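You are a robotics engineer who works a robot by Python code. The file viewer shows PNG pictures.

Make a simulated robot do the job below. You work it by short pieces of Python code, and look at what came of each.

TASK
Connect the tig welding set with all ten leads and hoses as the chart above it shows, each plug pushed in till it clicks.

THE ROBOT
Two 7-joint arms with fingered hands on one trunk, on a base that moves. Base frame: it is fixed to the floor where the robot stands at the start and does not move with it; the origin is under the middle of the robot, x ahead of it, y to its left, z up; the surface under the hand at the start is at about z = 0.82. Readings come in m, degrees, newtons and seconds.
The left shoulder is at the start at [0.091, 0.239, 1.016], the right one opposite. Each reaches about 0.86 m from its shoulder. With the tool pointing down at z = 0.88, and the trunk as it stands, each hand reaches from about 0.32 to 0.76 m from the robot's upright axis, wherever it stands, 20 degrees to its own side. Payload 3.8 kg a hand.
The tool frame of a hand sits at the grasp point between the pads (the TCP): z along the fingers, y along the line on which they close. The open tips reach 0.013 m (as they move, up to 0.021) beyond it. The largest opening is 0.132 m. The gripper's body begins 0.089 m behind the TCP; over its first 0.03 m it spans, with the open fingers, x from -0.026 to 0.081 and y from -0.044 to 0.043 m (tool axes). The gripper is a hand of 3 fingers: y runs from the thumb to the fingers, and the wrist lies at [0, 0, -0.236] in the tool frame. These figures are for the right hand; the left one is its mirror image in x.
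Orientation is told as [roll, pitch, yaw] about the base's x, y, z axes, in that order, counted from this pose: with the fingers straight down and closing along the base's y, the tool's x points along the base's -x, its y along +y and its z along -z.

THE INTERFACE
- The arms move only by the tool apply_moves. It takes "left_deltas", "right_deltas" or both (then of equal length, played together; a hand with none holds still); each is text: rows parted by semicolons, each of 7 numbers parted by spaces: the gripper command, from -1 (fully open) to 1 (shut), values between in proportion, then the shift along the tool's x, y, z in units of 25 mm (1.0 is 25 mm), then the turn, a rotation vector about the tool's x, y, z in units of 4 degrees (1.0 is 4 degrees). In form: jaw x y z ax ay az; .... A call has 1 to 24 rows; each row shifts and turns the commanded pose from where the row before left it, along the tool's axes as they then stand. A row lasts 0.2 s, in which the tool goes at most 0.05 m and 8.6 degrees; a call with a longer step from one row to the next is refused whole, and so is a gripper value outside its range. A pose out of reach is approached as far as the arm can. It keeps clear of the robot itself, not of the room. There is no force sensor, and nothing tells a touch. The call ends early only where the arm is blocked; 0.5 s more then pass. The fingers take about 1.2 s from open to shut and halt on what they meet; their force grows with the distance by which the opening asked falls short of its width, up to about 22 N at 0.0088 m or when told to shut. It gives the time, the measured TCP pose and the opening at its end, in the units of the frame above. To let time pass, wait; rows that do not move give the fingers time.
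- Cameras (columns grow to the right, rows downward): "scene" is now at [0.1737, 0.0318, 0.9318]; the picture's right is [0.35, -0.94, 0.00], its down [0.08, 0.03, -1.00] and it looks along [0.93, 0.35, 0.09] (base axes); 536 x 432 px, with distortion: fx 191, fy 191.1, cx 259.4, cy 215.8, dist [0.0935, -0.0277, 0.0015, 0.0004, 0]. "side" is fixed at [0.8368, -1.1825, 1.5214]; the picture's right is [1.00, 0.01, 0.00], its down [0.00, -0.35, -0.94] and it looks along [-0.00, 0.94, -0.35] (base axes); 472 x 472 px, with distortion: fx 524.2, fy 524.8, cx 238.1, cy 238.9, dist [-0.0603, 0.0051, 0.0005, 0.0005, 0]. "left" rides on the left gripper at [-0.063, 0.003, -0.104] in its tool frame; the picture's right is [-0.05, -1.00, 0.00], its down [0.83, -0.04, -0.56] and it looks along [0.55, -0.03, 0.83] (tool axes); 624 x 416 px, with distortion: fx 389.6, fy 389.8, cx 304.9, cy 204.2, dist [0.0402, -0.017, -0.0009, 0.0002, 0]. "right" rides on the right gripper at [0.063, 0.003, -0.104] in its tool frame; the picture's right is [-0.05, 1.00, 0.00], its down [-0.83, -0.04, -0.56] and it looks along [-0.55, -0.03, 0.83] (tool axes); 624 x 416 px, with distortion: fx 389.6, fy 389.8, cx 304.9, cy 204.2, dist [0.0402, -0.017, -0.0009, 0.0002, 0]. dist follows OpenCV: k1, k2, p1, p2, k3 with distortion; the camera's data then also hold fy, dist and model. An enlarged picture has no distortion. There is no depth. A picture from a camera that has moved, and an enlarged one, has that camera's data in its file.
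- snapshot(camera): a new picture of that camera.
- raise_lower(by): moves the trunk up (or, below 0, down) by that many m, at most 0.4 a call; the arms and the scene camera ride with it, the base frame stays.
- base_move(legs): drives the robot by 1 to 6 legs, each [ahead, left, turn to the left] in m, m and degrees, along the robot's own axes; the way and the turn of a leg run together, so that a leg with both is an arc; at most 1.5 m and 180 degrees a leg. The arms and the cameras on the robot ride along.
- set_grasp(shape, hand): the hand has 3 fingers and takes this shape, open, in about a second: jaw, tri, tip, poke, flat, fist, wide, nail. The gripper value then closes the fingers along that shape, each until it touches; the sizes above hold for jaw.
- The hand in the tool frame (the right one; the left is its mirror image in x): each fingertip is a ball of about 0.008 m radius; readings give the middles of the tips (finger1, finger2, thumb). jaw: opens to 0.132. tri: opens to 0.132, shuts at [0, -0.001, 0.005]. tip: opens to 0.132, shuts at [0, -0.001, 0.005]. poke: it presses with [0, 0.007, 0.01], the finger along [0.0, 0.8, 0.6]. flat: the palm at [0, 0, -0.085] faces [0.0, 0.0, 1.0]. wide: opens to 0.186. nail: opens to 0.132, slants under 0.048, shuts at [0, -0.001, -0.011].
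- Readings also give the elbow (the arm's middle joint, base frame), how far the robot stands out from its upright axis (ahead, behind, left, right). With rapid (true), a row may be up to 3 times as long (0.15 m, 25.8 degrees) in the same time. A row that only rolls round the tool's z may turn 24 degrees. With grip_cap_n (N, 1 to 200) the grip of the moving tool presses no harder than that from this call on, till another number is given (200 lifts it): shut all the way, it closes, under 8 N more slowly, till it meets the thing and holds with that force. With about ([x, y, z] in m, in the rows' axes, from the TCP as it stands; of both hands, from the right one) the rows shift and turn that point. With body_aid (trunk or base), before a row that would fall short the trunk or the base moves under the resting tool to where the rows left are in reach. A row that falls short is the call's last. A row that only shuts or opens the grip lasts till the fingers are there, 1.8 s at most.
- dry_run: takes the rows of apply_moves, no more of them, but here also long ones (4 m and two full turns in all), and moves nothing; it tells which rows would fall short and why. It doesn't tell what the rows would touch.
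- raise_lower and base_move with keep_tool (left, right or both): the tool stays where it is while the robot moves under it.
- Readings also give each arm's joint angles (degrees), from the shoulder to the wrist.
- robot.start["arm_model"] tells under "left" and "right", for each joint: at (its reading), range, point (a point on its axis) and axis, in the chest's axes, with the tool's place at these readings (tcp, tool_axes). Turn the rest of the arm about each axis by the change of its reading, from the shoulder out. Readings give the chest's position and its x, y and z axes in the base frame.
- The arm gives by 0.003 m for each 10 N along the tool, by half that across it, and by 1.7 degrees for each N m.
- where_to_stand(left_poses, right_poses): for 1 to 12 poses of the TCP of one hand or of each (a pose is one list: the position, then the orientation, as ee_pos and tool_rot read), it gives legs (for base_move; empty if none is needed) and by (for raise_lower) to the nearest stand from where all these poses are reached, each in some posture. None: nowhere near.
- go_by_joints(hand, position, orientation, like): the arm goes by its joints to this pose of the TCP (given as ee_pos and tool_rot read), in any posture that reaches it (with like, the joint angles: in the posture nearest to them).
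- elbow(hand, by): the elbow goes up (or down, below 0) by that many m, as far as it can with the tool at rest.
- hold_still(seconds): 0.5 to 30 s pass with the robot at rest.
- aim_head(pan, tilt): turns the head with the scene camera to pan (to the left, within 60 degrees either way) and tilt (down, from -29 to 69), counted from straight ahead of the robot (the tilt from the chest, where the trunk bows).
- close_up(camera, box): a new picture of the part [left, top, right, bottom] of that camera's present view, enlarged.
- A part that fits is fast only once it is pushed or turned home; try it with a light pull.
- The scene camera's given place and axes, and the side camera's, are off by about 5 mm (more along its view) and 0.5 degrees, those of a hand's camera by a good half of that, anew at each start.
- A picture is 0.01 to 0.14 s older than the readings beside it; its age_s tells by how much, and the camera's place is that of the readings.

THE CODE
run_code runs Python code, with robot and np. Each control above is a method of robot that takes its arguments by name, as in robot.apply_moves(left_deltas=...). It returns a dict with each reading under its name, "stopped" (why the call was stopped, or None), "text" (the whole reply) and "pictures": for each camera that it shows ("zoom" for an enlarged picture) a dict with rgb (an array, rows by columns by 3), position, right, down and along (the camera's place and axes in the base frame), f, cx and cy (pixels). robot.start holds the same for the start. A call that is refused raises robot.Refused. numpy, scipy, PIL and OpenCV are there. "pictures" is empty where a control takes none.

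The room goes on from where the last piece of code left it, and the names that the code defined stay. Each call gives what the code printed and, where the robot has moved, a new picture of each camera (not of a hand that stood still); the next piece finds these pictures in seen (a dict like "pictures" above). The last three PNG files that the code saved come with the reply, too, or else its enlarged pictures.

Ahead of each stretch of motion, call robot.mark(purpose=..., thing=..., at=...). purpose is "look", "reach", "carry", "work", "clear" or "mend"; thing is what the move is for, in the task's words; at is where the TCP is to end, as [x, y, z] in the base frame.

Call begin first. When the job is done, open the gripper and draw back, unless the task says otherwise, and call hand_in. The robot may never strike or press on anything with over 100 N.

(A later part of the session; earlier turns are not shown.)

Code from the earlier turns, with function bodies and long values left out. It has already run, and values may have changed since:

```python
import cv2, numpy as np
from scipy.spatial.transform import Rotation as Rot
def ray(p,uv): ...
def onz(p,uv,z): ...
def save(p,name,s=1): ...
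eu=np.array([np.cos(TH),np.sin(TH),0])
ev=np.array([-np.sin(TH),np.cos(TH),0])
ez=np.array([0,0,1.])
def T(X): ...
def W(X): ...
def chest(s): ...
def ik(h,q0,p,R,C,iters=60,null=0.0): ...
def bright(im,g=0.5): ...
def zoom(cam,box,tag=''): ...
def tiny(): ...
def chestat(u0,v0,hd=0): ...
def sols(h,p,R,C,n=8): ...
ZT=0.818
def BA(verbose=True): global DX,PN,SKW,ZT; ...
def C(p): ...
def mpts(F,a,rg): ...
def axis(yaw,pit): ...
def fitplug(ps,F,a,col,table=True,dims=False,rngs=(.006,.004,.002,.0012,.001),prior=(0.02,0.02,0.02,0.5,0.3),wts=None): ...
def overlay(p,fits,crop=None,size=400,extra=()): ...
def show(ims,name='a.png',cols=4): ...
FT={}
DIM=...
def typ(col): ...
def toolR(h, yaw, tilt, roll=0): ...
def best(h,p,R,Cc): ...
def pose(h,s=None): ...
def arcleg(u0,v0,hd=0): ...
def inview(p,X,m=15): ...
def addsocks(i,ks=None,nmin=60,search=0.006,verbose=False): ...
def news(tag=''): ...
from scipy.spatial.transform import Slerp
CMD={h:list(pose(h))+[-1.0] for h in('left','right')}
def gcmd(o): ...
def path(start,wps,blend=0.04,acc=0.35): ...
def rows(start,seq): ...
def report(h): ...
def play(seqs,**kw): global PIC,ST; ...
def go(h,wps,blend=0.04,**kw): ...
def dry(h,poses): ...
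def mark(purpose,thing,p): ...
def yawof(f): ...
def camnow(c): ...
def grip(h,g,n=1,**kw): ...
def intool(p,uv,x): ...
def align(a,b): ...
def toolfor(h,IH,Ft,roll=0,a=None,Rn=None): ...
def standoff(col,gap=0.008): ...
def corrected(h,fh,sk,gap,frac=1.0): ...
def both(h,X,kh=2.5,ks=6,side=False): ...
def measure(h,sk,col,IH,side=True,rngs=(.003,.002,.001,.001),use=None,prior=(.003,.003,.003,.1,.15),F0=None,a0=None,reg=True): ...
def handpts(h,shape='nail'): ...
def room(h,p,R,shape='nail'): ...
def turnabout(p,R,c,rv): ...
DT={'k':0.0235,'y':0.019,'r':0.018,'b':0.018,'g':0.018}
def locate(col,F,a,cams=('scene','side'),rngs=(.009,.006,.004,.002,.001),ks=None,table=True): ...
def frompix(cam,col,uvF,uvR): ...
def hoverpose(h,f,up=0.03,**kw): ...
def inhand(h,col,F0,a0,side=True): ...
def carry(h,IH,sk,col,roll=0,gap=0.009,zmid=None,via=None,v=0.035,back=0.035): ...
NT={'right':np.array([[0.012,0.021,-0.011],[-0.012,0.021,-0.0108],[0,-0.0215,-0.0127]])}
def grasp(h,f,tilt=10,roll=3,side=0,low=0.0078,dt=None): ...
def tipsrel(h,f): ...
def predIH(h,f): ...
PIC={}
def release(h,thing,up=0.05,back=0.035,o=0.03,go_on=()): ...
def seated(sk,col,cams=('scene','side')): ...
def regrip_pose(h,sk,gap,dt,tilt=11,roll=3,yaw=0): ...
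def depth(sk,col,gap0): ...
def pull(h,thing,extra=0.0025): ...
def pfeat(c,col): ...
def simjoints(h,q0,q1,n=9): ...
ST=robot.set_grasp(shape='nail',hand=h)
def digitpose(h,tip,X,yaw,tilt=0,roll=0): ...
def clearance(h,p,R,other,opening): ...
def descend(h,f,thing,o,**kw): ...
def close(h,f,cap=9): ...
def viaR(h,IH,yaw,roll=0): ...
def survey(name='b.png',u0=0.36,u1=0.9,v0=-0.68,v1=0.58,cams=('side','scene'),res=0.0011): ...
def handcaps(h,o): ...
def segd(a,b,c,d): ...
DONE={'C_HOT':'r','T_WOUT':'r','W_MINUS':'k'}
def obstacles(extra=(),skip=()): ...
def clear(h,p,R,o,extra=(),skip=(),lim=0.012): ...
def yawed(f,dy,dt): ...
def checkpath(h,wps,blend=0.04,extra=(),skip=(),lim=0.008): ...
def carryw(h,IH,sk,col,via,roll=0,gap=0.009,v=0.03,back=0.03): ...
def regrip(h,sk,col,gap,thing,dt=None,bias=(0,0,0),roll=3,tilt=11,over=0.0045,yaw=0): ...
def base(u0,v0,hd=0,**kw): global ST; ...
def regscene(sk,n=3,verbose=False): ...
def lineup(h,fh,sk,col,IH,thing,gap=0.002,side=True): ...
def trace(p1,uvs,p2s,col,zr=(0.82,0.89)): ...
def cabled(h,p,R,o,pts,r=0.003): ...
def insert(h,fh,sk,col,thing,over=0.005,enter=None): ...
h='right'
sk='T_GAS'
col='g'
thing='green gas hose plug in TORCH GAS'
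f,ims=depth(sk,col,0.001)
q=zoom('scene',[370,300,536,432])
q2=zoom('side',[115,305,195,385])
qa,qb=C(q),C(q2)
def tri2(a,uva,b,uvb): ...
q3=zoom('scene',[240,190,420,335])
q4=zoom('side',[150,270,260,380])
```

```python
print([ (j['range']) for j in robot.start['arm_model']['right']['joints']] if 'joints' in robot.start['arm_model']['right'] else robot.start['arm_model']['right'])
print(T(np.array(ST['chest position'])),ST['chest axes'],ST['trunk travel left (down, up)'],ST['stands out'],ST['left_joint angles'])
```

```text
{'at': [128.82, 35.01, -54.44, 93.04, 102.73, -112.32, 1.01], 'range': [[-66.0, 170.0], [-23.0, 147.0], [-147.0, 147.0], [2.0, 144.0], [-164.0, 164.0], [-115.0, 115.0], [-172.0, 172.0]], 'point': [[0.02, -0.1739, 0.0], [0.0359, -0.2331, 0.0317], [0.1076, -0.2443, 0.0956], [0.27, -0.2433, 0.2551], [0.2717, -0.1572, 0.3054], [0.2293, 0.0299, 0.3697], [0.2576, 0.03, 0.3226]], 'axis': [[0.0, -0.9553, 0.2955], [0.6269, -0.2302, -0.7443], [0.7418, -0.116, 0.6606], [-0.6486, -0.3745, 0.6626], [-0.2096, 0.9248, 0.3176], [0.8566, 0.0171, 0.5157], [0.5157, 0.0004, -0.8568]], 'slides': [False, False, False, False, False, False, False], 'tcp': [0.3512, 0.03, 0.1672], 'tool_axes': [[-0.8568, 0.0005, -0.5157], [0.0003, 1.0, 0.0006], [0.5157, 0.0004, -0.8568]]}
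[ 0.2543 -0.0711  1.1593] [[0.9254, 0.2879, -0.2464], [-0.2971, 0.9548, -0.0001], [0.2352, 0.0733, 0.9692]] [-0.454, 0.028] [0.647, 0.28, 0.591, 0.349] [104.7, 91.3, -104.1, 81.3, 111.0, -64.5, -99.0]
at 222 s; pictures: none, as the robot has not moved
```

```python
def track(h,q,poses,Cc,n=12):
    q=np.array(q,float);out=[]
    for (p0,R0),(p1,R1) in zip(poses[:-1],poses[1:]):
        sl=Slerp([0,1],Rot.from_matrix([R0,R1]))
        for t in np.linspace(0,1,n+1)[1:]:
            q,e,pts=ik(h,q,p0+(p1-p0)*t,sl(t).as_matrix(),Cc,null=0.15)
        out.append((q.round(0),round(e*1000,1),T(pts[3]).round(2)))
    return out
for hh,n in (('right','YCb'),('left','YCa')):
  for (u0,v0) in ((0.249,-0.072),(0.18,-0.072),(0.18,0.05),(0.2,0.1)):
    for tl in (10,22):
        p,R=grasp(hh,FT[n],tilt=tl)
        s=sols(hh,p,R,chestat(u0,v0),10)
        print(hh,n,u0,v0,tl,[(round(m),q.round(0).astype(int).tolist()) for m,q,_ in s[:2]])
G2a=dict(F=W([0.36,-0.13,ZT+0.006]),a=axis(np.radians(178),0),col='g',d=DIM['g'])
for hh in('right','left'):
  for (u0,v0) in ((0.16,-0.072),(0.12,-0.072),(0.18,0.05),(0.2,0.1),(0.18,-0.25)):
        p,R=grasp(hh,G2a,tilt=12)
        s=sols(hh,p,R,chestat(u0,v0),10)
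        print(hh,'G2a',u0,v0,[(round(m),q.round(0).astype(int).tolist()) for m,q,_ in s[:2]])
for skk,cc in (('W_TRIG','y'),('T_TRIG','y'),('W_GASOUT','g'),('C_COLD','b'),('T_WIN','b')):
  for hh in('right','left'):
    row=[]
    for tl in (8,12,16):
      for rl in (-30,-20,-10,0,10,20,30):
        R=toolR(hh,0,tl,rl);mid=(NT[hh][:2].mean(0)+NT[hh][2])/2;p=SKW[skk]-eu*(DT[cc]+0.001)-R@mid
        c=clear(hh,p,R,2*DIM[cc]['r']+0.006,lim=0.03);c.pop('panel',None)
        row.append(min([v[0] for v in c.values()]+[30]))
    print(skk,hh,np.array(row).reshape(3,7).round(0).astype(int).tolist())
```

```text
right YCb 0.249 -0.072 10 []
right YCb 0.249 -0.072 22 []
right YCb 0.18 -0.072 10 [(4, [29, 46, -31, 140, 28, -95, 130]), (4, [29, 46, -31, 140, 28, -95, 130])]
right YCb 0.18 -0.072 22 [(10, [46, 54, -44, 134, 47, -96, 143]), (10, [46, 54, -44, 134, 47, -96, 143])]
right YCb 0.18 0.05 10 [(7, [9, 58, -6, 137, 43, -79, 114]), (7, [9, 58, -6, 137, 43, -79, 114])]
right YCb 0.18 0.05 22 [(11, [25, 70, -22, 133, 55, -82, 124]), (11, [25, 70, -22, 133, 55, -82, 124])]
right YCb 0.2 0.1 10 [(10, [-55, 122, 28, 133, -154, 28, -12]), (8, [-4, 73, -1, 136, -130, 62, -65])]
right YCb 0.2 0.1 22 [(15, [-49, 129, 28, 129, 59, -31, 147]), (11, [10, 75, -9, 133, 59, -76, 117])]
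left YCa 0.249 -0.072 10 [(18, [119, -5, -102, 96, -108, 80, 47]), (18, [120, -5, -103, 96, 74, -79, -132])]
left YCa 0.249 -0.072 22 [(24, [113, 1, -96, 94, -103, 78, 37]), (24, [115, 1, -98, 94, -101, 76, 37])]
left YCa 0.18 -0.072 10 [(23, [113, 0, -101, 88, -111, 79, 35]), (23, [114, 0, -101, 88, -111, 79, 35])]
left YCa 0.18 -0.072 22 [(27, [108, 4, -94, 85, -105, 79, 24]), (18, [119, 2, -104, 85, 86, -67, -154])]
left YCa 0.18 0.05 10 []
left YCa 0.18 0.05 22 [(1, [111, -22, -91, 41, -99, 78, 6]), (1, [111, -22, -91, 41, -99, 78, 6])]
left YCa 0.2 0.1 10 []
left YCa 0.2 0.1 22 []
right G2a 0.16 -0.072 [(13, [107, 36, -107, 131, 87, -58, -154]), (13, [107, 36, -107, 131, 87, -58, -154])]
right G2a 0.12 -0.072 [(19, [88, 41, -87, 125, -95, 79, 15]), (19, [90, 41, -89, 125, -95, 77, 15])]
right G2a 0.18 0.05 []
right G2a 0.2 0.1 []
right G2a 0.18 -0.25 [(30, [98, 7, -89, 103, -90, 75, 27]), (30, [96, 7, -87, 103, -92, 78, 27])]
left G2a 0.16 -0.072 [(31, [104, 17, -96, 113, -87, 67, 22]), (31, [93, 18, -87, 113, -93, 79, 22])]
left G2a 0.12 -0.072 [(37, [101, 20, -93, 107, -86, 72, 14]), (37, [99, 20, -92, 107, -87, 73, 14])]
left G2a 0.18 0.05 [(20, [105, -3, -91, 88, -82, 72, 18]), (20, [103, -3, -89, 88, -85, 75, 19])]
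left G2a 0.2 0.1 [(10, [109, -13, -91, 76, -78, 72, 16]), (10, [109, -13, -91, 76, -78, 72, 16])]
left G2a 0.18 -0.25 [(3, [115, 41, -121, 141, 80, -48, -154]), (3, [93, 48, -100, 141, -102, 71, 21])]
W_TRIG right [[6, 8, 10, 4, -6, -16, -18], [6, 8, 10, 6, -1, -10, -11], [7, 8, 11, 8, 4, -3, -4]]
W_TRIG left [[9, 14, 13, 8, -6, -16, -18], [9, 15, 15, 11, -1, -10, -11], [9, 16, 17, 15, 4, -3, -4]]
T_TRIG right [[30, 25, 20, 17, 12, 5, -4], [30, 24, 20, 16, 12, 5, -4], [29, 23, 19, 16, 12, 5, -4]]
T_TRIG left [[29, 22, 17, 12, 5, -5, -9], [29, 22, 17, 12, 5, -5, -8], [29, 22, 17, 12, 5, -5, -8]]
W_GASOUT right [[-16, -15, -16, -15, -10, -5, -4], [-11, -10, -10, -9, -6, -1, 0], [-6, -4, -4, -4, 0, 4, 3]]
W_GASOUT left [[-13, -15, -16, -15, -17, -15, -10], [-8, -10, -10, -9, -12, -11, -9], [-2, -4, -4, -4, -7, -8, -6]]
C_COLD right [[30, 30, 30, 30, 30, 30, 30], [30, 30, 30, 30, 30, 30, 30], [30, 30, 30, 30, 30, 30, 30]]
C_COLD left [[30, 30, 30, 30, 30, 30, 30], [30, 30, 30, 30, 30, 30, 30], [30, 30, 30, 30, 30, 30, 30]]
T_WIN right [[30, 30, 30, 30, 30, 30, 30], [30, 30, 30, 30, 30, 30, 30], [30, 30, 30, 30, 30, 30, 30]]
T_WIN left [[30, 30, 30, 30, 30, 30, 30], [30, 30, 30, 30, 30, 30, 30], [30, 30, 30, 30, 30, 30, 30]]
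at 222 s; pictures: none, as the robot has not moved
```

```python
Cc=chest(ST)
park=(W([0.42,-0.53,0.96]),toolR('right',-20,10,0))
print(track('right',ST['right_joint angles'],[pose('right'),(W([0.80,-0.17,1.03]),toolR('right',0,12,0)),(W([0.62,-0.42,1.02]),toolR('right',-10,12,0)),park],Cc))
fA=FT['YCa'];fB=FT['YCb']
pg,Rg=grasp('left',fA,tilt=14,roll=-8)
print(T(pg),np.degrees(np.arcsin(Rg[:,2]@axis(np.radians(yawof(fA)),0))), T(Rg[:,1]))
lw=[pose('left'),(W([0.68,0.15,1.0]),toolR('left',-75,5,0)),(W([0.58,-0.12,0.95]),toolR('left',-140,-15,0)),(pg+ez*0.05,Rg),(pg,Rg)]
for x in track('left',ST['left_joint angles'],lw,Cc): print(x)
lw=[(pg,Rg),(W([0.58,-0.22,0.90]),toolR('left',-150,-5,0)),(W([0.64,-0.22,0.97]),toolR('left',-70,10,0)),(W([0.78,-0.1,0.98]),toolR('left',-10,12,0)),(W([0.875,-0.034,0.95]),toolR('left',0,12,-12))]
for x in track('left',x[0],lw,Cc): print(x)
print(ST['left_fingertips'])
```

```text
[(array([117.,  52., -88.,  91.,  98., -79., -27.]), np.float64(0.0), array([ 0.58, -0.42,  1.28])), (array([ 81., 107., -56., 133.,  99., -80., -31.]), np.float64(0.0), array([ 0.35, -0.61,  1.26])), (array([ 78., 147., -90., 144.,  97., -53., -59.]), np.float64(36.1), array([ 0.15, -0.55,  1.32]))]
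[ 0.5721 -0.2222  0.832 ] -26.08347371754387 [-0.1241  0.9825 -0.1392]
(array([ 106.,   79.,  -82.,  115.,  106.,  -79., -107.]), np.float64(0.0), array([0.49, 0.41, 1.26]))
(array([ 126.,   23.,  -92.,  111.,   97.,  -79., -119.]), np.float64(0.0), array([0.6 , 0.11, 1.29]))
(array([ 125.,    5.,  -99.,  108.,   71.,  -71., -126.]), np.float64(0.1), array([0.58, 0.02, 1.25]))
(array([ 118.,    2., -103.,  104.,   64.,  -71., -124.]), np.float64(0.1), array([0.58, 0.01, 1.21]))
(array([ 115.,   10.,  -88.,   91.,   94.,  -78., -136.]), np.float64(0.2), array([0.6 , 0.06, 1.21]))
(array([115.,  21., -81.,  91.,  97., -74., -66.]), np.float64(0.0), array([0.61, 0.12, 1.23]))
(array([115.,  33., -87.,  83.,  94., -76., -26.]), np.float64(0.0), array([0.61, 0.18, 1.25]))
(array([113.,  22., -94.,  52.,  92., -82., -38.]), np.float64(0.0), array([0.62, 0.13, 1.22]))
[[-0.0123, 0.0466, 0.0054], [0.0115, 0.0458, 0.0057], [-0.0006, -0.0487, 0.0035]]
at 222 s; pictures: none, as the robot has not moved
```

```python
q3c,q4c=C(q3),C(q4)
def match(qa,uv,qb,poly):
    poly=np.array(poly,float);best_=None
    for a_,b_ in zip(poly[:-1],poly[1:]):
        for t in np.linspace(0,1,21):
            X,e=tri2(qa,uv,qb,a_+(b_-a_)*t)
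            if best_ is None or e<best_[1]: best_=(X,e)
    return best_
redS=np.array([(345,200),(345,160),(400,100),(480,70),(530,80),(580,130),(620,200),(645,270),(657,298),(650,250),(648,195),(670,165)])/1.6
for uv in [(490,320),(400,310),(300,302),(245,293),(213,245),(225,190),(280,145),(360,130),(440,165)]:
    X,e=match(q4c,np.array(uv)/1.6,q3c,redS);print('red',uv,T(X).round(3),round(e*1000,1))
for n,ps_,pq in (('A',[(145,92),(132,60),(120,25),(112,0)],[(240,132),(262,108),(290,80),(330,48)]),('B',[(208,102),(190,68),(170,35),(145,0)],[(241,155),(262,125),(290,98),(330,68)])):
    for uv in ps_:
        X,e=match(qa,uv,qb,pq);print(n,T(X).round(4),round(e*1000,1))
for t_ in(12,):
  for X in ([0.594,-0.228,ZT+0.02],[0.565,-0.315,ZT+0.013]):
    p,R=digitpose('right',[0,-0.075,0.004],X,-10,t_,-12);print(T(p),best('right',p,R,Cc),T(p+R@np.array([0,0.074,0.005])))
```

```text
red (490, 320) [ 0.746 -0.248  0.878] 0.5
red (400, 310) [ 0.714 -0.244  0.885] 0.1
red (300, 302) [ 0.68  -0.228  0.885] 0.1
red (245, 293) [ 0.661 -0.219  0.887] 0.1
red (213, 245) [ 0.652 -0.208  0.903] 0.3
red (225, 190) [ 0.657 -0.208  0.925] 0.1
red (280, 145) [ 0.682 -0.193  0.932] 0.0
red (360, 130) [ 0.717 -0.169  0.923] 0.0
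red (440, 165) [ 0.748 -0.171  0.904] 0.1
A [ 0.5834 -0.2194  0.8588] 0.8
A [ 0.5899 -0.2182  0.8643] 0.2
A [ 0.5977 -0.2173  0.8712] 0.0
A [ 0.6035 -0.2169  0.8761] 0.1
B [ 0.5809 -0.2374  0.858 ] 1.1
B [ 0.5874 -0.2348  0.8643] 0.2
B [ 0.5948 -0.2317  0.8704] 0.2
B [ 0.604  -0.2282  0.876 ] 0.2
[ 0.6058 -0.1564  0.8589] (8, 136, 57) [ 0.6195 -0.0843  0.8695]
[ 0.5768 -0.2434  0.8519] None [ 0.5905 -0.1713  0.8625]
at 222 s; pictures: none, as the robot has not moved
```

```python
tipT=[0,-0.075,0.004]
Xs=[[0.593,-0.219,0.898],[0.593,-0.2255,0.867],[0.593,-0.232,0.839],[0.578,-0.32,ZT+0.013]]
for tl,rl,yw in ((0,-8,0),(-5,-8,-10),(0,-5,-15),(-8,-8,0)):
    ps_=[digitpose('right',tipT,X,yw,tl,rl) for X in Xs]
    print(tl,rl,yw)
    for x in track('right',ST['right_joint angles'],[pose('right'),(W([0.80,-0.135,1.02]),toolR('right',0,8,0)),(W([0.66,-0.15,1.0]),ps_[0][1])]+ps_,Cc)[2:]: print('  ',x)
```

```text
0 -8 0
   (array([100.,  58., -83., 129.,  89., -71.,   3.]), np.float64(0.1), array([ 0.58, -0.47,  1.21]))
   (array([ 94.,  57., -84., 129.,  84., -70.,   2.]), np.float64(0.1), array([ 0.58, -0.48,  1.18]))
   (array([ 90.,  57., -84., 128.,  79., -70.,   2.]), np.float64(0.1), array([ 0.57, -0.48,  1.16]))
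   (array([ 71.,  72., -69., 135.,  77., -74., -11.]), np.float64(0.0), array([ 0.5 , -0.56,  1.13]))
-5 -8 -10
   (array([ 99.,  58., -82., 124.,  94., -71.,   6.]), np.float64(0.0), array([ 0.58, -0.47,  1.2 ]))
   (array([ 94.,  57., -82., 123.,  90., -70.,   5.]), np.float64(0.0), array([ 0.57, -0.48,  1.18]))
   (array([ 89.,  57., -83., 123.,  85., -69.,   4.]), np.float64(0.0), array([ 0.57, -0.48,  1.15]))
   (array([ 79.,  73., -77., 129.,  85., -69.,  -6.]), np.float64(0.1), array([ 0.51, -0.56,  1.16]))
0 -5 -15
   (array([102.,  56., -86., 125.,  89., -72.,  17.]), np.float64(0.1), array([ 0.58, -0.46,  1.21]))
   (array([ 97.,  55., -86., 125.,  84., -71.,  17.]), np.float64(0.1), array([ 0.58, -0.46,  1.19]))
   (array([ 92.,  55., -86., 124.,  79., -71.,  16.]), np.float64(0.0), array([ 0.58, -0.47,  1.16]))
   (array([ 81.,  71., -80., 132.,  77., -71.,   6.]), np.float64(0.0), array([ 0.52, -0.55,  1.16]))
-8 -8 0
   (array([ 99.,  57., -82., 122.,  99., -72.,  -6.]), np.float64(0.0), array([ 0.58, -0.47,  1.2 ]))
   (array([ 94.,  56., -83., 122.,  94., -71.,  -7.]), np.float64(0.0), array([ 0.58, -0.47,  1.18]))
   (array([ 90.,  56., -83., 121.,  90., -70.,  -8.]), np.float64(0.0), array([ 0.58, -0.48,  1.16]))
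   (array([ 81.,  72., -79., 128.,  89., -70., -18.]), np.float64(0.1), array([ 0.51, -0.55,  1.16]))
at 222 s; pictures: none, as the robot has not moved
```

```python
ps_=[digitpose('right',tipT,X,-10,-2,-8) for X in Xs]
pc,Rc=CMD[h][:2];g=gcmd(0.03);p0=pc+eu*0.002;zt=-Rc[:,2]
w1=[(p0+zt*0.022,Rc,g,0.015),(p0+zt*0.055-eu*0.04,Rc,g,0.035)]
w2=[(W([0.68,-0.15,1.0]),toolR('right',-6,3,-5),-0.8,0.04),(ps_[0][0]+ez*0.03,ps_[0][1],-1,0.035),(ps_[0][0],ps_[0][1],-1,0.015)]
seq=[(p0,Rc,g)]*2+path((p0,Rc,g),w1+w2)
k=next(i for i,s_ in enumerate(seq) if T(s_[0])[0]<0.82)
mark('clear','green gas hose plug in TORCH GAS',w1[1][0])
mark('reach','yellow trigger lead (part its two plugs)',ps_[2][0])
play({h:seq});PIC.clear()
pp,RR=pose(h);th=pp+RR@np.array(ST['right_fingertips'][2]);print('thumb',T(th),ST['right_fingertips'])
X=W([0.59,-0.226,0.875])
ims=[overlay(C(x),[FT['YCa'],FT['YCb']],size=500,crop=0.07,extra=[np.array([W(x_) for x_ in Xs])]) for x in both(h,X,kh=1.5,ks=3,side=True)]
show(ims)
```

```text
right at [ 0.6053 -0.1448  0.9125] err mm [-0.6  1.6  0.1] deg [-0.1  0.2 -0.2] open 0.1317 q [78.5, 51.2, -57.8, 125.5, 83.8, -90.9, 8.6] chest z 1.1595 t 225.4
thumb [ 0.5924 -0.2168  0.8984] [[0.0119, 0.0736, 0.0048], [-0.0122, 0.0737, 0.005], [-0.0002, -0.0744, 0.0039]]
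at 225 s; pictures: scene, right, side, a.png
```

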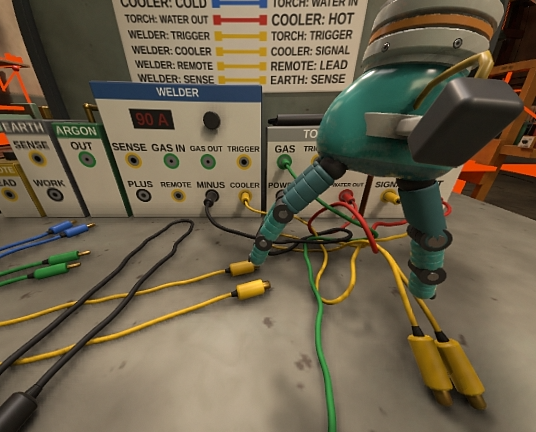

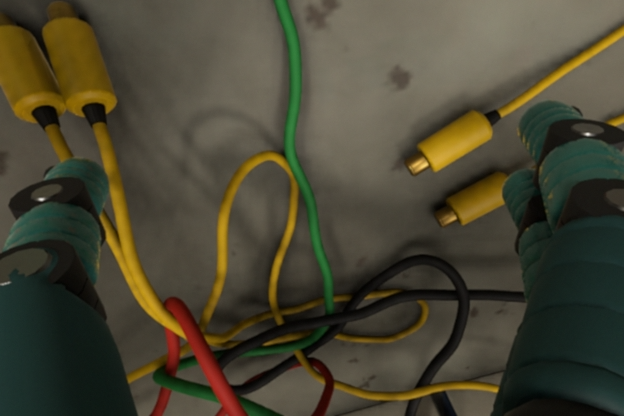

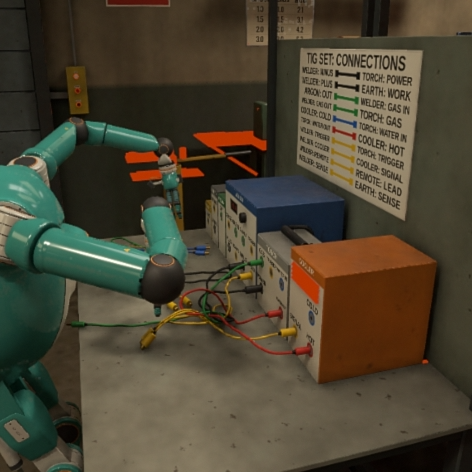

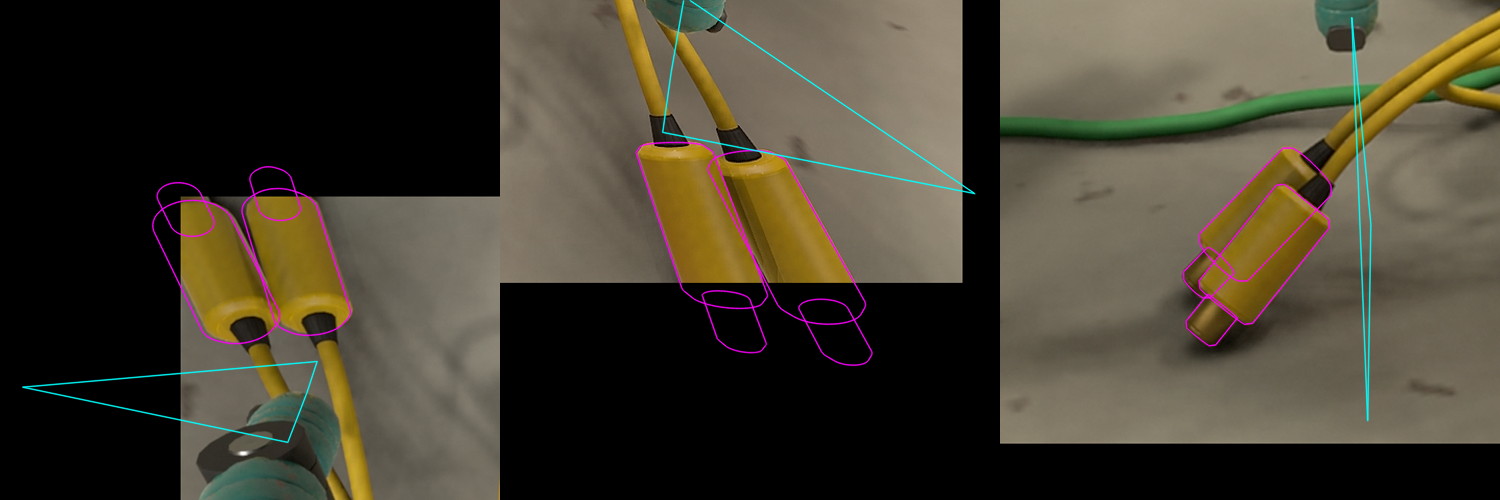

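```python
dv=ev*0.001
go(h,[(ps_[1][0]+dv,ps_[1][1],-1,0.012),(ps_[2][0],ps_[2][1],-1,0.012)],blend=0.005);PIC.clear()
X=W([0.58,-0.226,0.85])
ims=[overlay(C(x),[FT['YCa'],FT['YCb']],size=500,crop=0.06) for x in both(h,X,kh=1.5,ks=3,side=True)]
show(ims)
```

```text
right at [ 0.6058 -0.1583  0.8547] err mm [-0.1  1.2  1.3] deg [-0.2  0.2 -0.2] open 0.132 q [71.8, 52.0, -61.9, 124.5, 75.7, -86.3, 4.9] chest z 1.1595 t 227.0
at 228 s; pictures: scene, right, side, a.png
```

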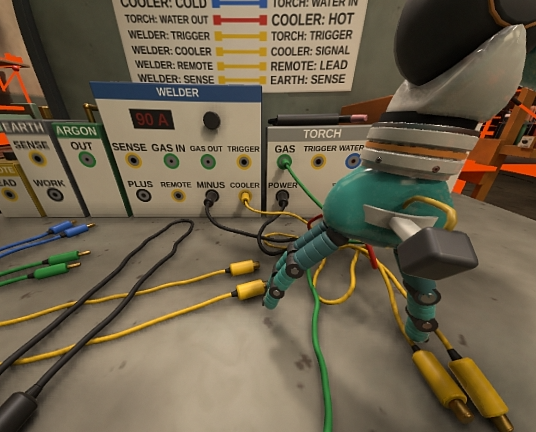

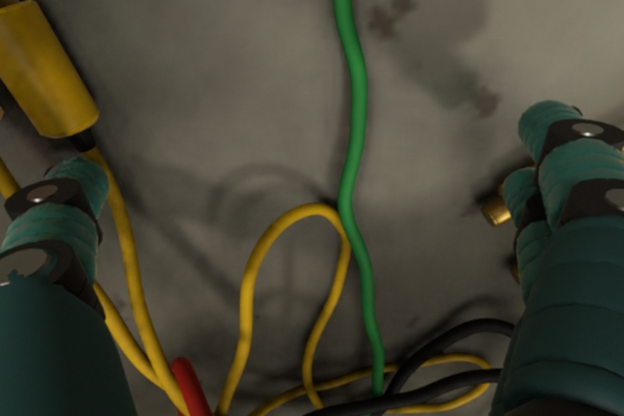

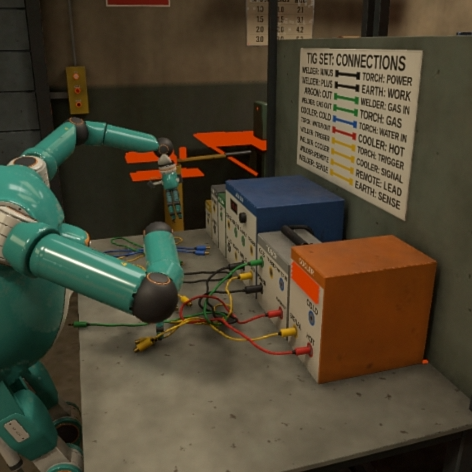

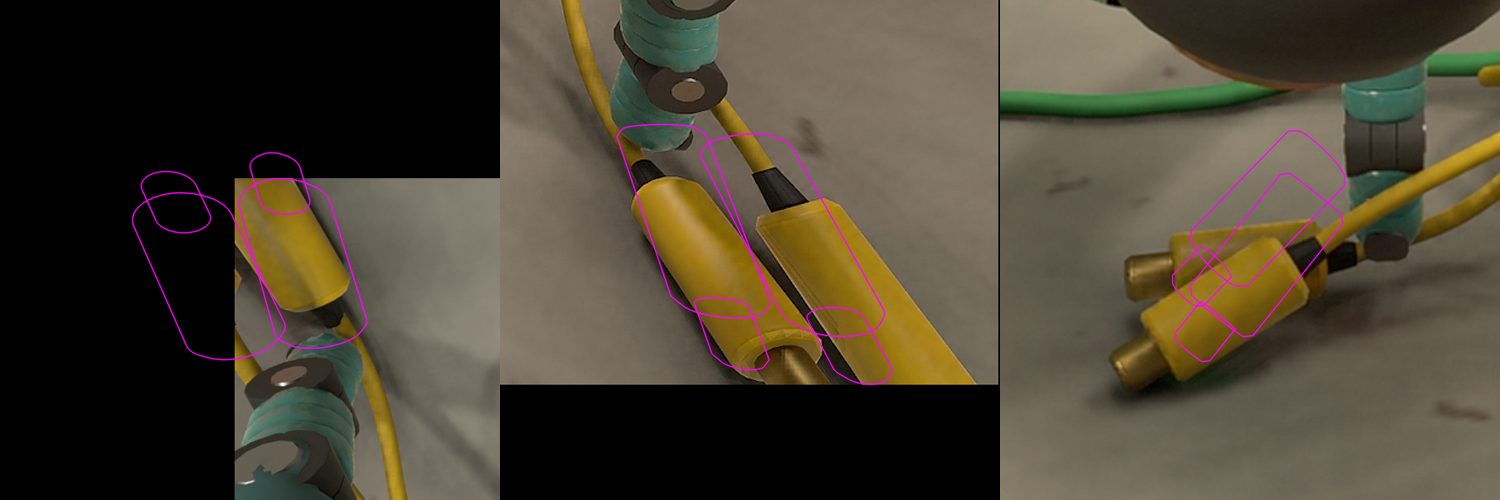

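```python
pa=digitpose('right',tipT,[0.591,-0.255,ZT+0.018],-10,-2,-8);pb=digitpose('right',tipT,[0.575,-0.325,ZT+0.013],-10,-2,-8)
mark('work','yellow trigger lead (part its two plugs)',pb[0])
go(h,[(pa[0],pa[1],-1,0.012),(pb[0],pb[1],-1,0.016)],blend=0.01);PIC.clear();tiny()
```

```text
right at [ 0.5865 -0.2517  0.8488] err mm [-1.5  0.7  1.9] deg [ 0.   0.2 -0.3] open 0.132 q [62.9, 70.0, -57.9, 132.2, 78.2, -79.8, -5.1] chest z 1.1595 t 230.2
at 230 s; pictures: scene, right, side, t.png
```

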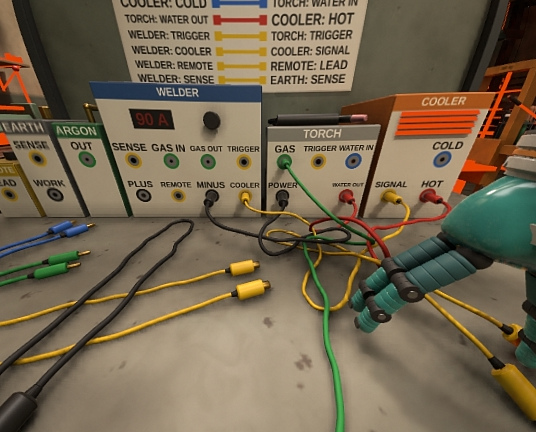

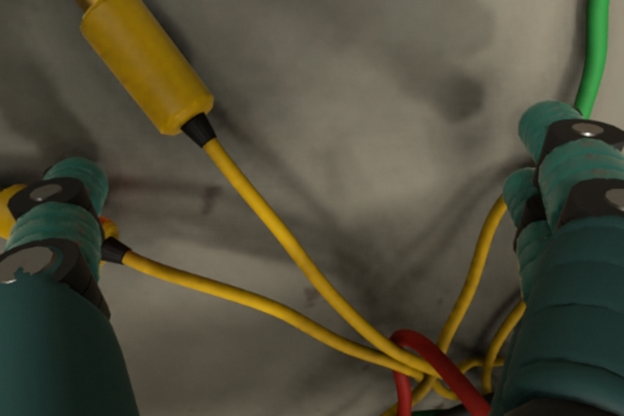

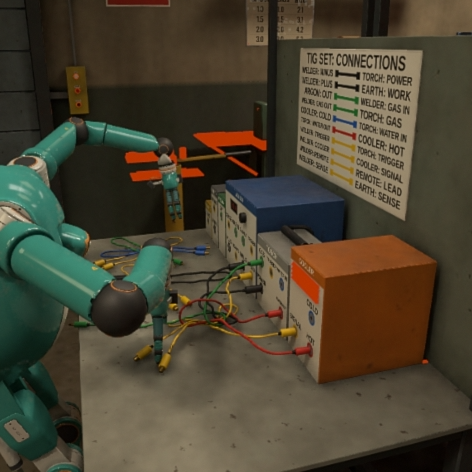

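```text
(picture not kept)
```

```python
pc,Rc=CMD[h][:2]
pt=pc+ez*0.085+W([0.005,-0.03,0]);mark('clear','yellow trigger lead',pt)
go(h,[(pc+ez*0.035+W([0,-0.004,0]),Rc,-1,0.015),(pt,toolR('right',-25,-2,-4),-0.6,0.025)],blend=0.02);PIC.clear()
q=zoom('scene',[370,280,536,414]);q2=zoom('side',[115,305,205,395])
save(bright(q['rgb'],0.8),'b.png');save(bright(q2['rgb'],0.8),'c.png')
```

```text
right at [ 0.5918 -0.2813  0.9328] err mm [-1.2  1.2  0.9] deg [ 0.1  0.1 -0.1] open 0.1068 q [70.9, 77.1, -50.5, 134.2, 92.1, -87.9, 8.3] chest z 1.1595 t 232.6
at 233 s; pictures: scene, right, side, b.png, c.png
```

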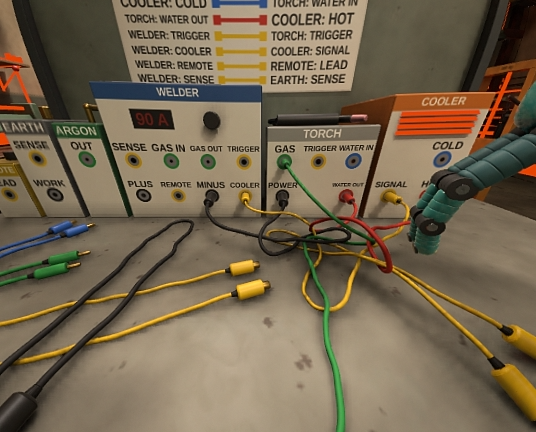

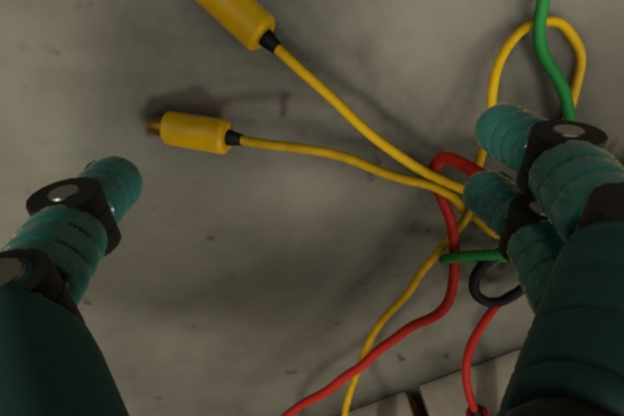

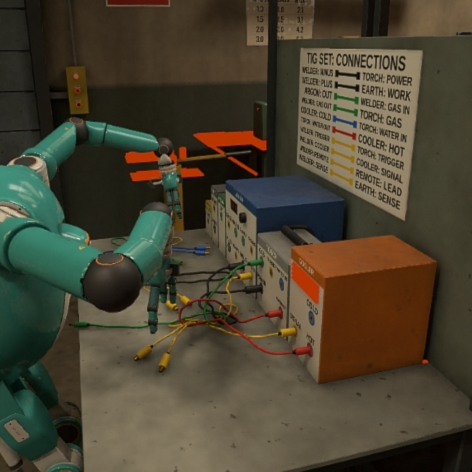

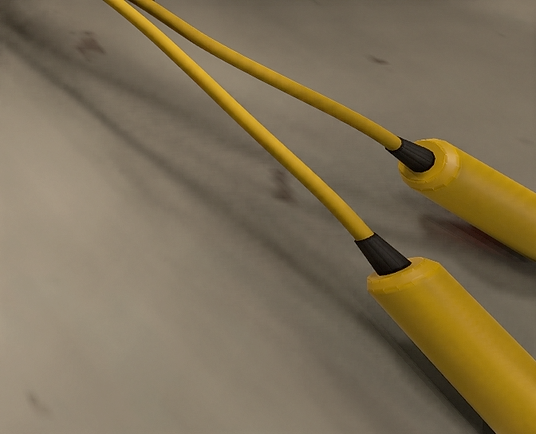

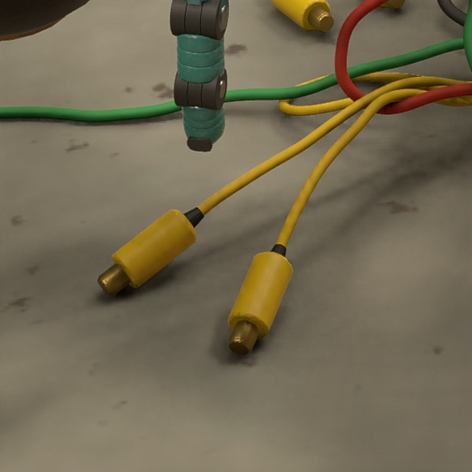

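```python
qs,qd=C(q),C(q2);qh=C(zoom('right',[120,0,330,140+20]))
ph=C(camnow('right'))
for n,(rs_,rd,td) in dict(YCa=((385,262),(190,218),(106,284)),YCb=((425,162),(277,255),(241,345))).items():
    Rp,e=tri2(qs,rs_,qd,rd);Tp=onz(qd,td,ZT+0.0052);a=(Tp-Rp)/np.linalg.norm(Tp-Rp)
    f=fitplug([qs,qd,qh],Rp+a*0.036,a,'y',table=False,rngs=(.004,.003,.002,.001,.001),prior=(.004,.004,.004,.15,.15))
    print(n,T(Tp),T(Rp),e,'face',T(f['F']),np.degrees(f['x'][3:5]),f['n']);FT[n]=f
show([overlay(x,[FT['YCa'],FT['YCb']],size=500,crop=0.07) for x in (qs,qd,qh)])
for hh in('right','left'):
  for n in('YCa','YCb'):
    for tl in (8,14):
        p,R=grasp(hh,FT[n],tilt=tl)
        s=sols(hh,p,R,Cc,10)
        print(hh,n,tl,[(round(m),q_.round(0).astype(int).tolist()) for m,q_,_ in s[:3]])
```

```text
YCa [ 0.5216 -0.2939  0.8247] [ 0.5626 -0.2777  0.8417] 0.0009116937174221414 face [ 0.5294 -0.2923  0.8281] [-158.1661  -20.4799] [69, 80, 31]
YCb [ 0.5728 -0.3592  0.8247] [ 0.5944 -0.322   0.8422] 0.003468316092957977 face [ 0.5768 -0.3525  0.8279] [-120.8466  -20.128 ] [74, 59, 47]
right YCa 8 []
right YCa 14 [(1, [42, 64, -44, 143, 57, -97, 146]), (1, [42, 64, -44, 143, 57, -97, 146]), (1, [42, 64, -44, 143, 57, -97, 146])]
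right YCb 8 [(9, [28, 76, -29, 135, 66, -77, 90]), (9, [31, 78, -32, 135, -113, 75, -89]), (8, [41, 84, -46, 136, -112, 67, -85])]
right YCb 14 [(9, [43, 78, -44, 135, 68, -78, 96]), (9, [43, 78, -44, 135, 68, -78, 96]), (9, [43, 78, -44, 135, 68, -78, 96])]
left YCa 8 [(12, [113, -11, -93, 73, 87, -79, -141]), (12, [113, -11, -93, 73, 87, -79, -141])]
left YCa 14 [(14, [110, -9, -92, 72, 90, -77, -145]), (14, [110, -9, -92, 72, 90, -77, -145]), (14, [112, -9, -93, 72, -89, 76, 35])]
left YCb 8 []
left YCb 14 []
at 233 s; pictures: a.png
```

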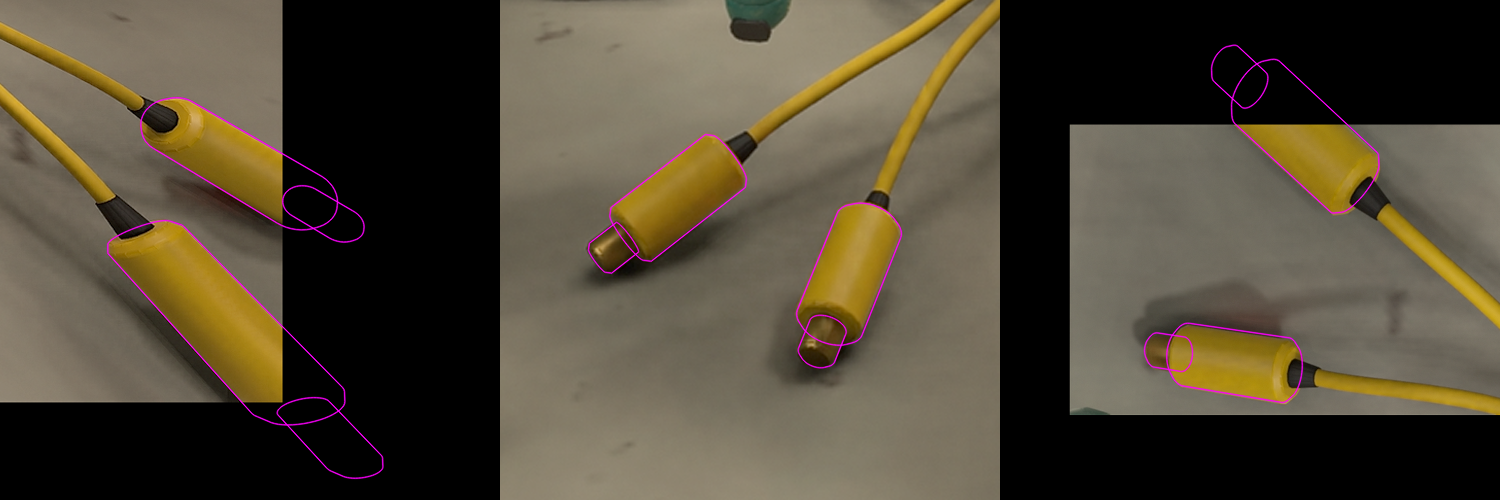

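```python
h='right';col='y';sk='T_TRIG';thing='yellow trigger lead plug'
f=FT['YCb'];p,R=grasp(h,f,tilt=8,roll=3)
print(clear(h,p,R,0.028,extra=[('YCa',FT['YCa'])]))
dry(h,[(W([0.595,-0.31,0.92]),toolR(h,-70,-8,-3)),(p+ez*0.04,R),(p,R)])
mark('reach',thing,p)
go(h,[(W([0.595,-0.315,0.915]),toolR(h,-80,-8,-3),gcmd(0.05),0.03),(p+ez*0.04,R,gcmd(0.029),0.02)],blend=0.02);PIC.clear()
def loc2(h,col,f,cams=None,rngs=(.003,.002,.001,.001),table=False):
    g,ims=locate(col,f['F'],f['a'],cams=cams or (h,'scene','side'),rngs=rngs,table=table);show(ims);return g
f=loc2(h,col,f)
```

```text
{'YCa': (7.5, 't_mid')}
every row is in reach
right fingertips at the last pose, as now bent (base frame): [[0.722, -0.149, 0.825], [0.717, -0.172, 0.82], [0.599, -0.131, 0.817]]
right at [ 0.588  -0.3334  0.8655] err mm [-0.7  0.9  2.5] deg [ 0.1 -0.1 -0.1] open 0.0276 q [52.0, 91.5, -51.1, 139.4, 75.7, -64.7, 96.2] chest z 1.1566 t 236.1
y face [ 0.5767 -0.3524  0.8277] yaw -121.3 pitch -21.0 [78, 76]
at 236 s; pictures: scene, right, side, a.png
```

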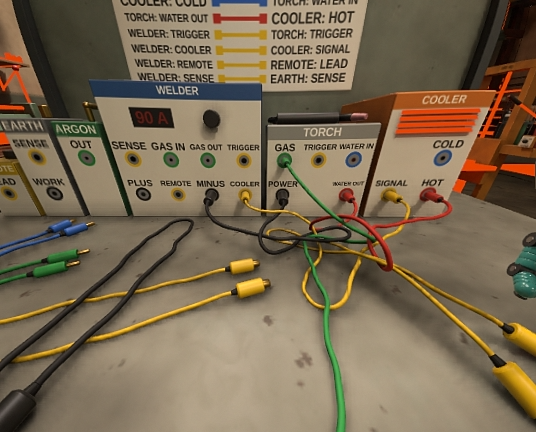

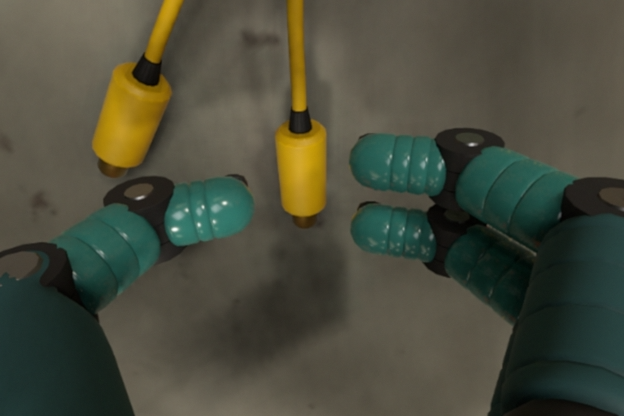

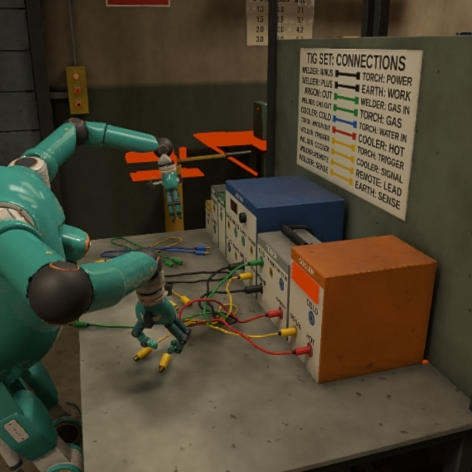

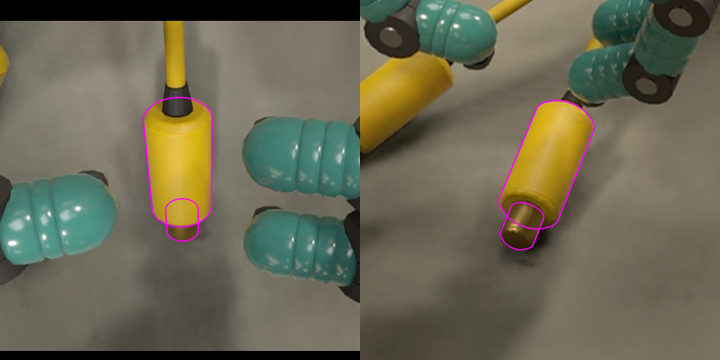

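```python
def descend(h,f,thing,o,dz=0.0,**kw):
    p,R=grasp(h,f,**kw);g=gcmd(o);mark('reach',thing,p)
    e=np.clip(pose(h)[0]-CMD[h][0],-0.002,0.002)*0.7
    go(h,[(p+ez*0.022-e,R,g,0.02),(p-e+ez*dz,R,g,0.008)],blend=0.01);tipsrel(h,f);return p,R
descend(h,f,thing,0.029,dz=-0.001,tilt=9,roll=3,dt=0.021)
IH=close(h,f,cap=10);PIC.clear()
pp,RR=pose(h);fh,IH=inhand(h,col,pp+RR@IH[0],RR@IH[1])
```

```text
right at [ 0.5894 -0.3341  0.8209] err mm [0.  0.5 0.1] deg [-0.  -0.1  0.1] open 0.0281 q [48.0, 86.7, -54.2, 136.5, 67.6, -63.4, 97.2] chest z 1.1566 t 237.5
 tips (back, left, up) mm [[32.2, 22.1, -4.4], [8.4, 23.9, -0.9], [19.4, -22.6, -2.9]]
right at [ 0.5896 -0.334   0.8211] err mm [0.2 0.5 0.3] deg [-0.  -0.1  0.1] open 0.0152 q [48.0, 86.8, -54.2, 136.5, 67.6, -63.4, 97.2] chest z 1.1566 t 238.6
 tips (back, left, up) mm [[32.2, 14.8, -4.8], [8.3, 15.9, -0.4], [19.9, -15.3, -2.5]]
in tool [-0.0211 -0.0006 -0.0118] [-0.9866 -0.0366  0.1589] [-122.2  -21.2] [73, 39, 11]
 tips (back, left, up) mm [[33.0, 13.7, -5.7], [9.1, 15.2, -1.3], [20.2, -16.2, -3.3]]
at 239 s; pictures: scene, right, side, a.png
```

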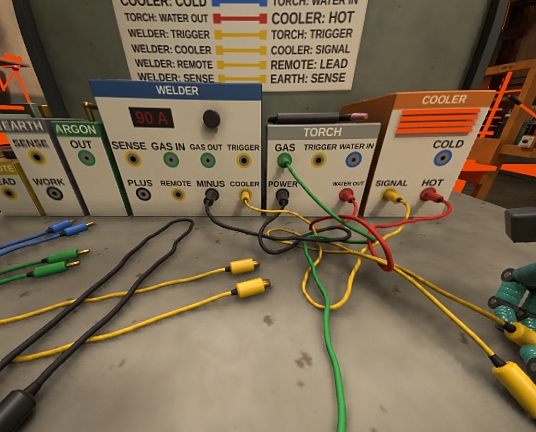

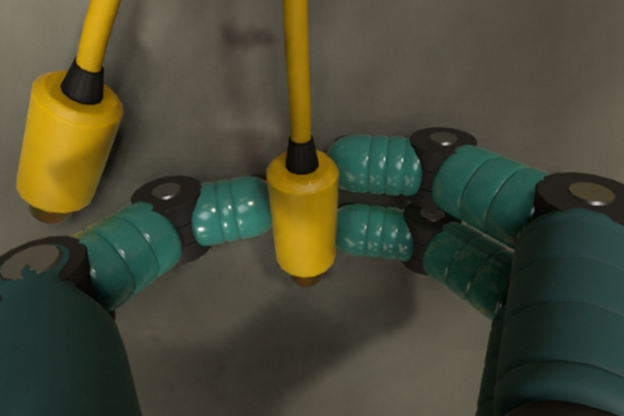

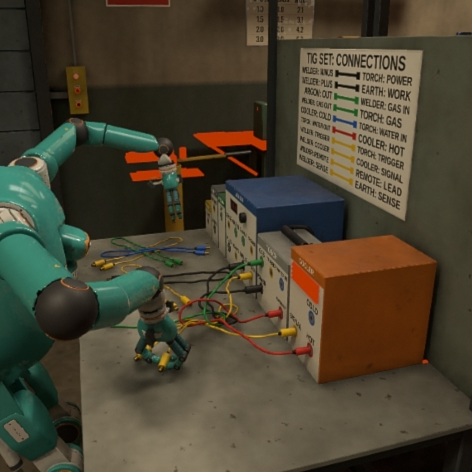

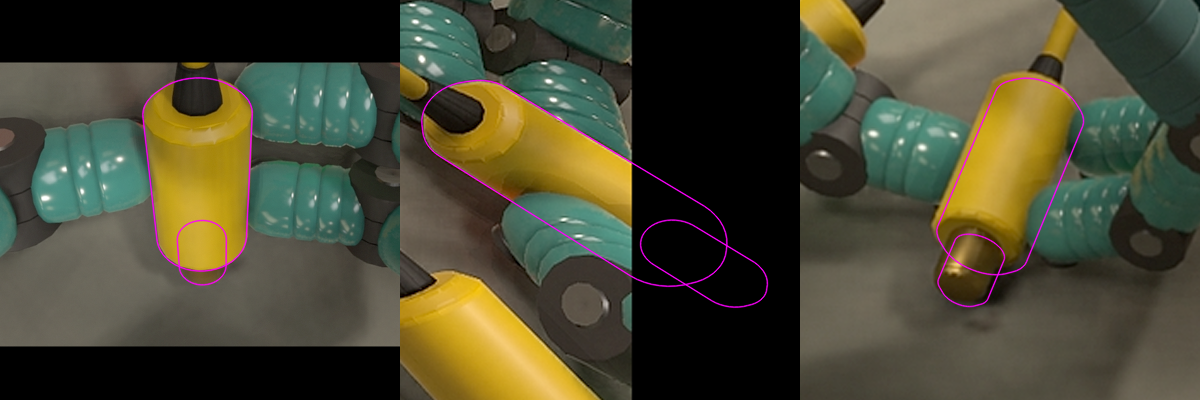

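```python
IH=(np.array([-0.0208,-0.001,-0.0112]),np.array([-0.987,-0.01,0.16]));IH=(IH[0],IH[1]/np.linalg.norm(IH[1]))
wps=carryw(h,IH,sk,col,via=[([0.68,-0.335,0.925],-55,0),([0.77,-0.27,0.968],-15,-5)],roll=-8,gap=0.009,v=0.032,back=0.02)
pc,Rc=CMD[h][:2]
wps=[(pc+W([0.015,-0.002,0.045]),toolR(h,-108,-6,-2),1.0,0.02)]+wps
checkpath(h,wps);dry(h,wps)
mark('carry',thing+' to TORCH TRIGGER',wps[-1][0])
go(h,wps);PIC.clear()
fh,IH,pcs=measure(h,sk,col,IH,rngs=(.005,.003,.002,.001,.001),prior=(.004,.004,.004,.12,.25));tipsrel(h,fh)
```

```text
path clearance {}
every row is in reach
right fingertips at the last pose, as now bent (base frame): [[0.86, 0.07, 0.957], [0.883, 0.077, 0.961], [0.88, 0.045, 0.957]]
right at [ 0.8561 -0.1967  0.9457] err mm [-0.8  1.1  0.1] deg [-0.  -0.3  0.1] open 0.014 q [89.1, 46.0, -58.9, 76.5, 81.1, -85.1, -42.0] chest z 1.1594 t 243.5
 right shift [-0.5  0.5 -0.7] n108 r[16.35 11.43]; scene shift [-0. -0. -0.] n53 r[16.69 11.69]; side shift [-0. -0. -0.] n136 r[16.29 11.26];
tip-socket [-9.  -0.6  2.1] face [-19.4  -0.7   2. ] yaw,pitch [0.8 0.6] [53, 33, 34] sd [0.2 0.2 0.2] [0.5 0.4]
in tool [-0.022  -0.0026 -0.0131] [-0.9877  0.0032  0.1561] was [-0.0208 -0.001  -0.0112] [-0.9871 -0.01    0.16  ]
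 tips (back, left, up) mm [[33.0, 17.6, -5.3], [9.4, 16.9, -0.8], [21.2, -13.8, -6.3]]
at 246 s; pictures: scene, right, side, a.png
```

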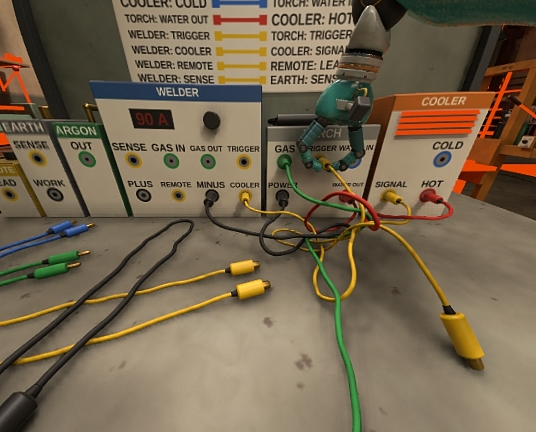

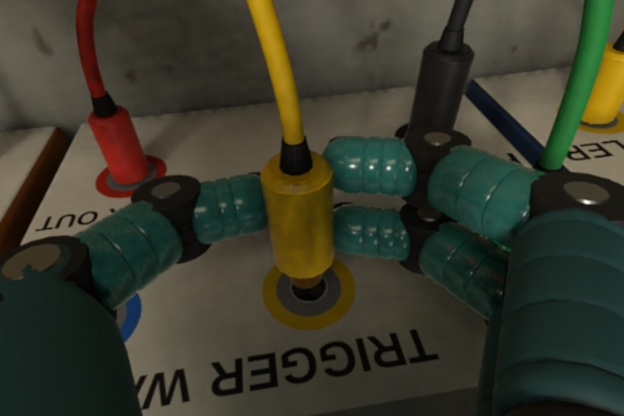

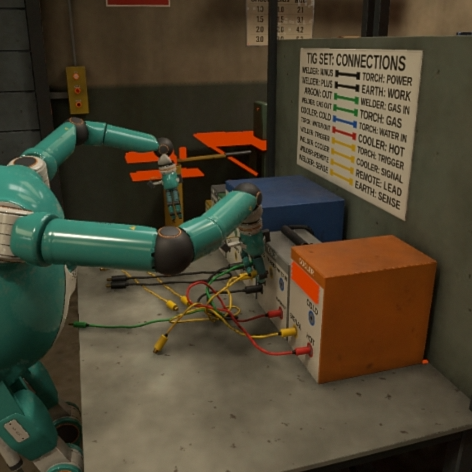

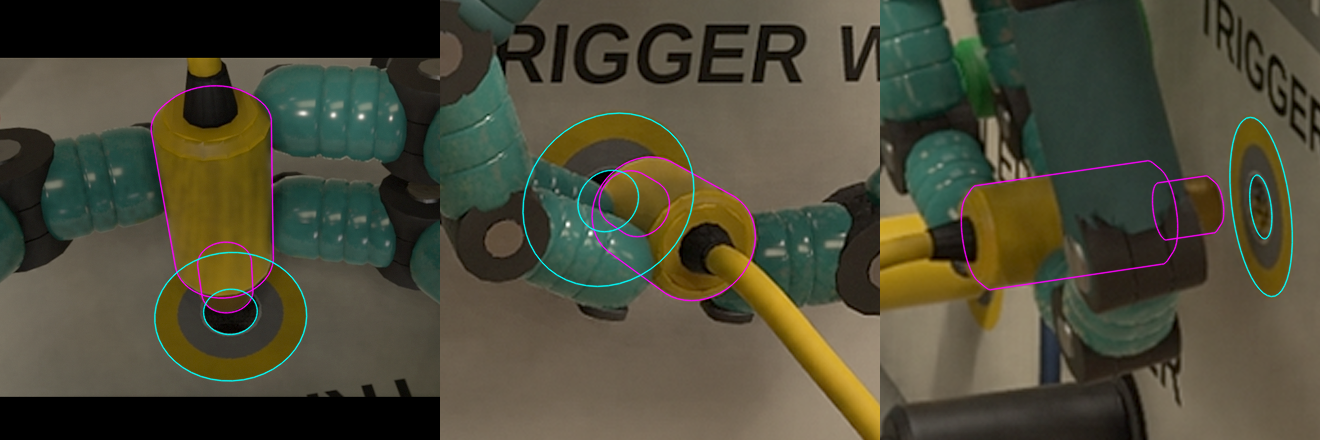

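```python
ok=insert(h,fh,sk,col,thing+' in TORCH TRIGGER')
f,ims=depth(sk,col,0.001);show(ims)
```

```text
right at [ 0.8678 -0.1961  0.9453] err mm [-1.3  0.7  1.5] deg [-0.  -0.  -0.1] open 0.0125 q [90.0, 43.8, -59.1, 71.3, 81.3, -85.4, -43.8] chest z 1.1594 t 247.7
right at [ 0.8773 -0.1966  0.9417] err mm [-3.8  0.2 -2.1] deg [-0.1  0.1 -0.1] open 0.0115 q [90.7, 42.1, -59.2, 67.4, 81.1, -85.2, -46.0] chest z 1.1588 t 249.0
T_TRIG face [ 0.1  0.  -0. ] [-1.5 -0. ] [16, 35, 56]
 tips (back, left, up) mm [[32.0, 13.5, -6.6], [7.8, 15.1, -2.6], [18.8, -14.0, -7.7]]
at 249 s; pictures: scene, right, side, a.png
```

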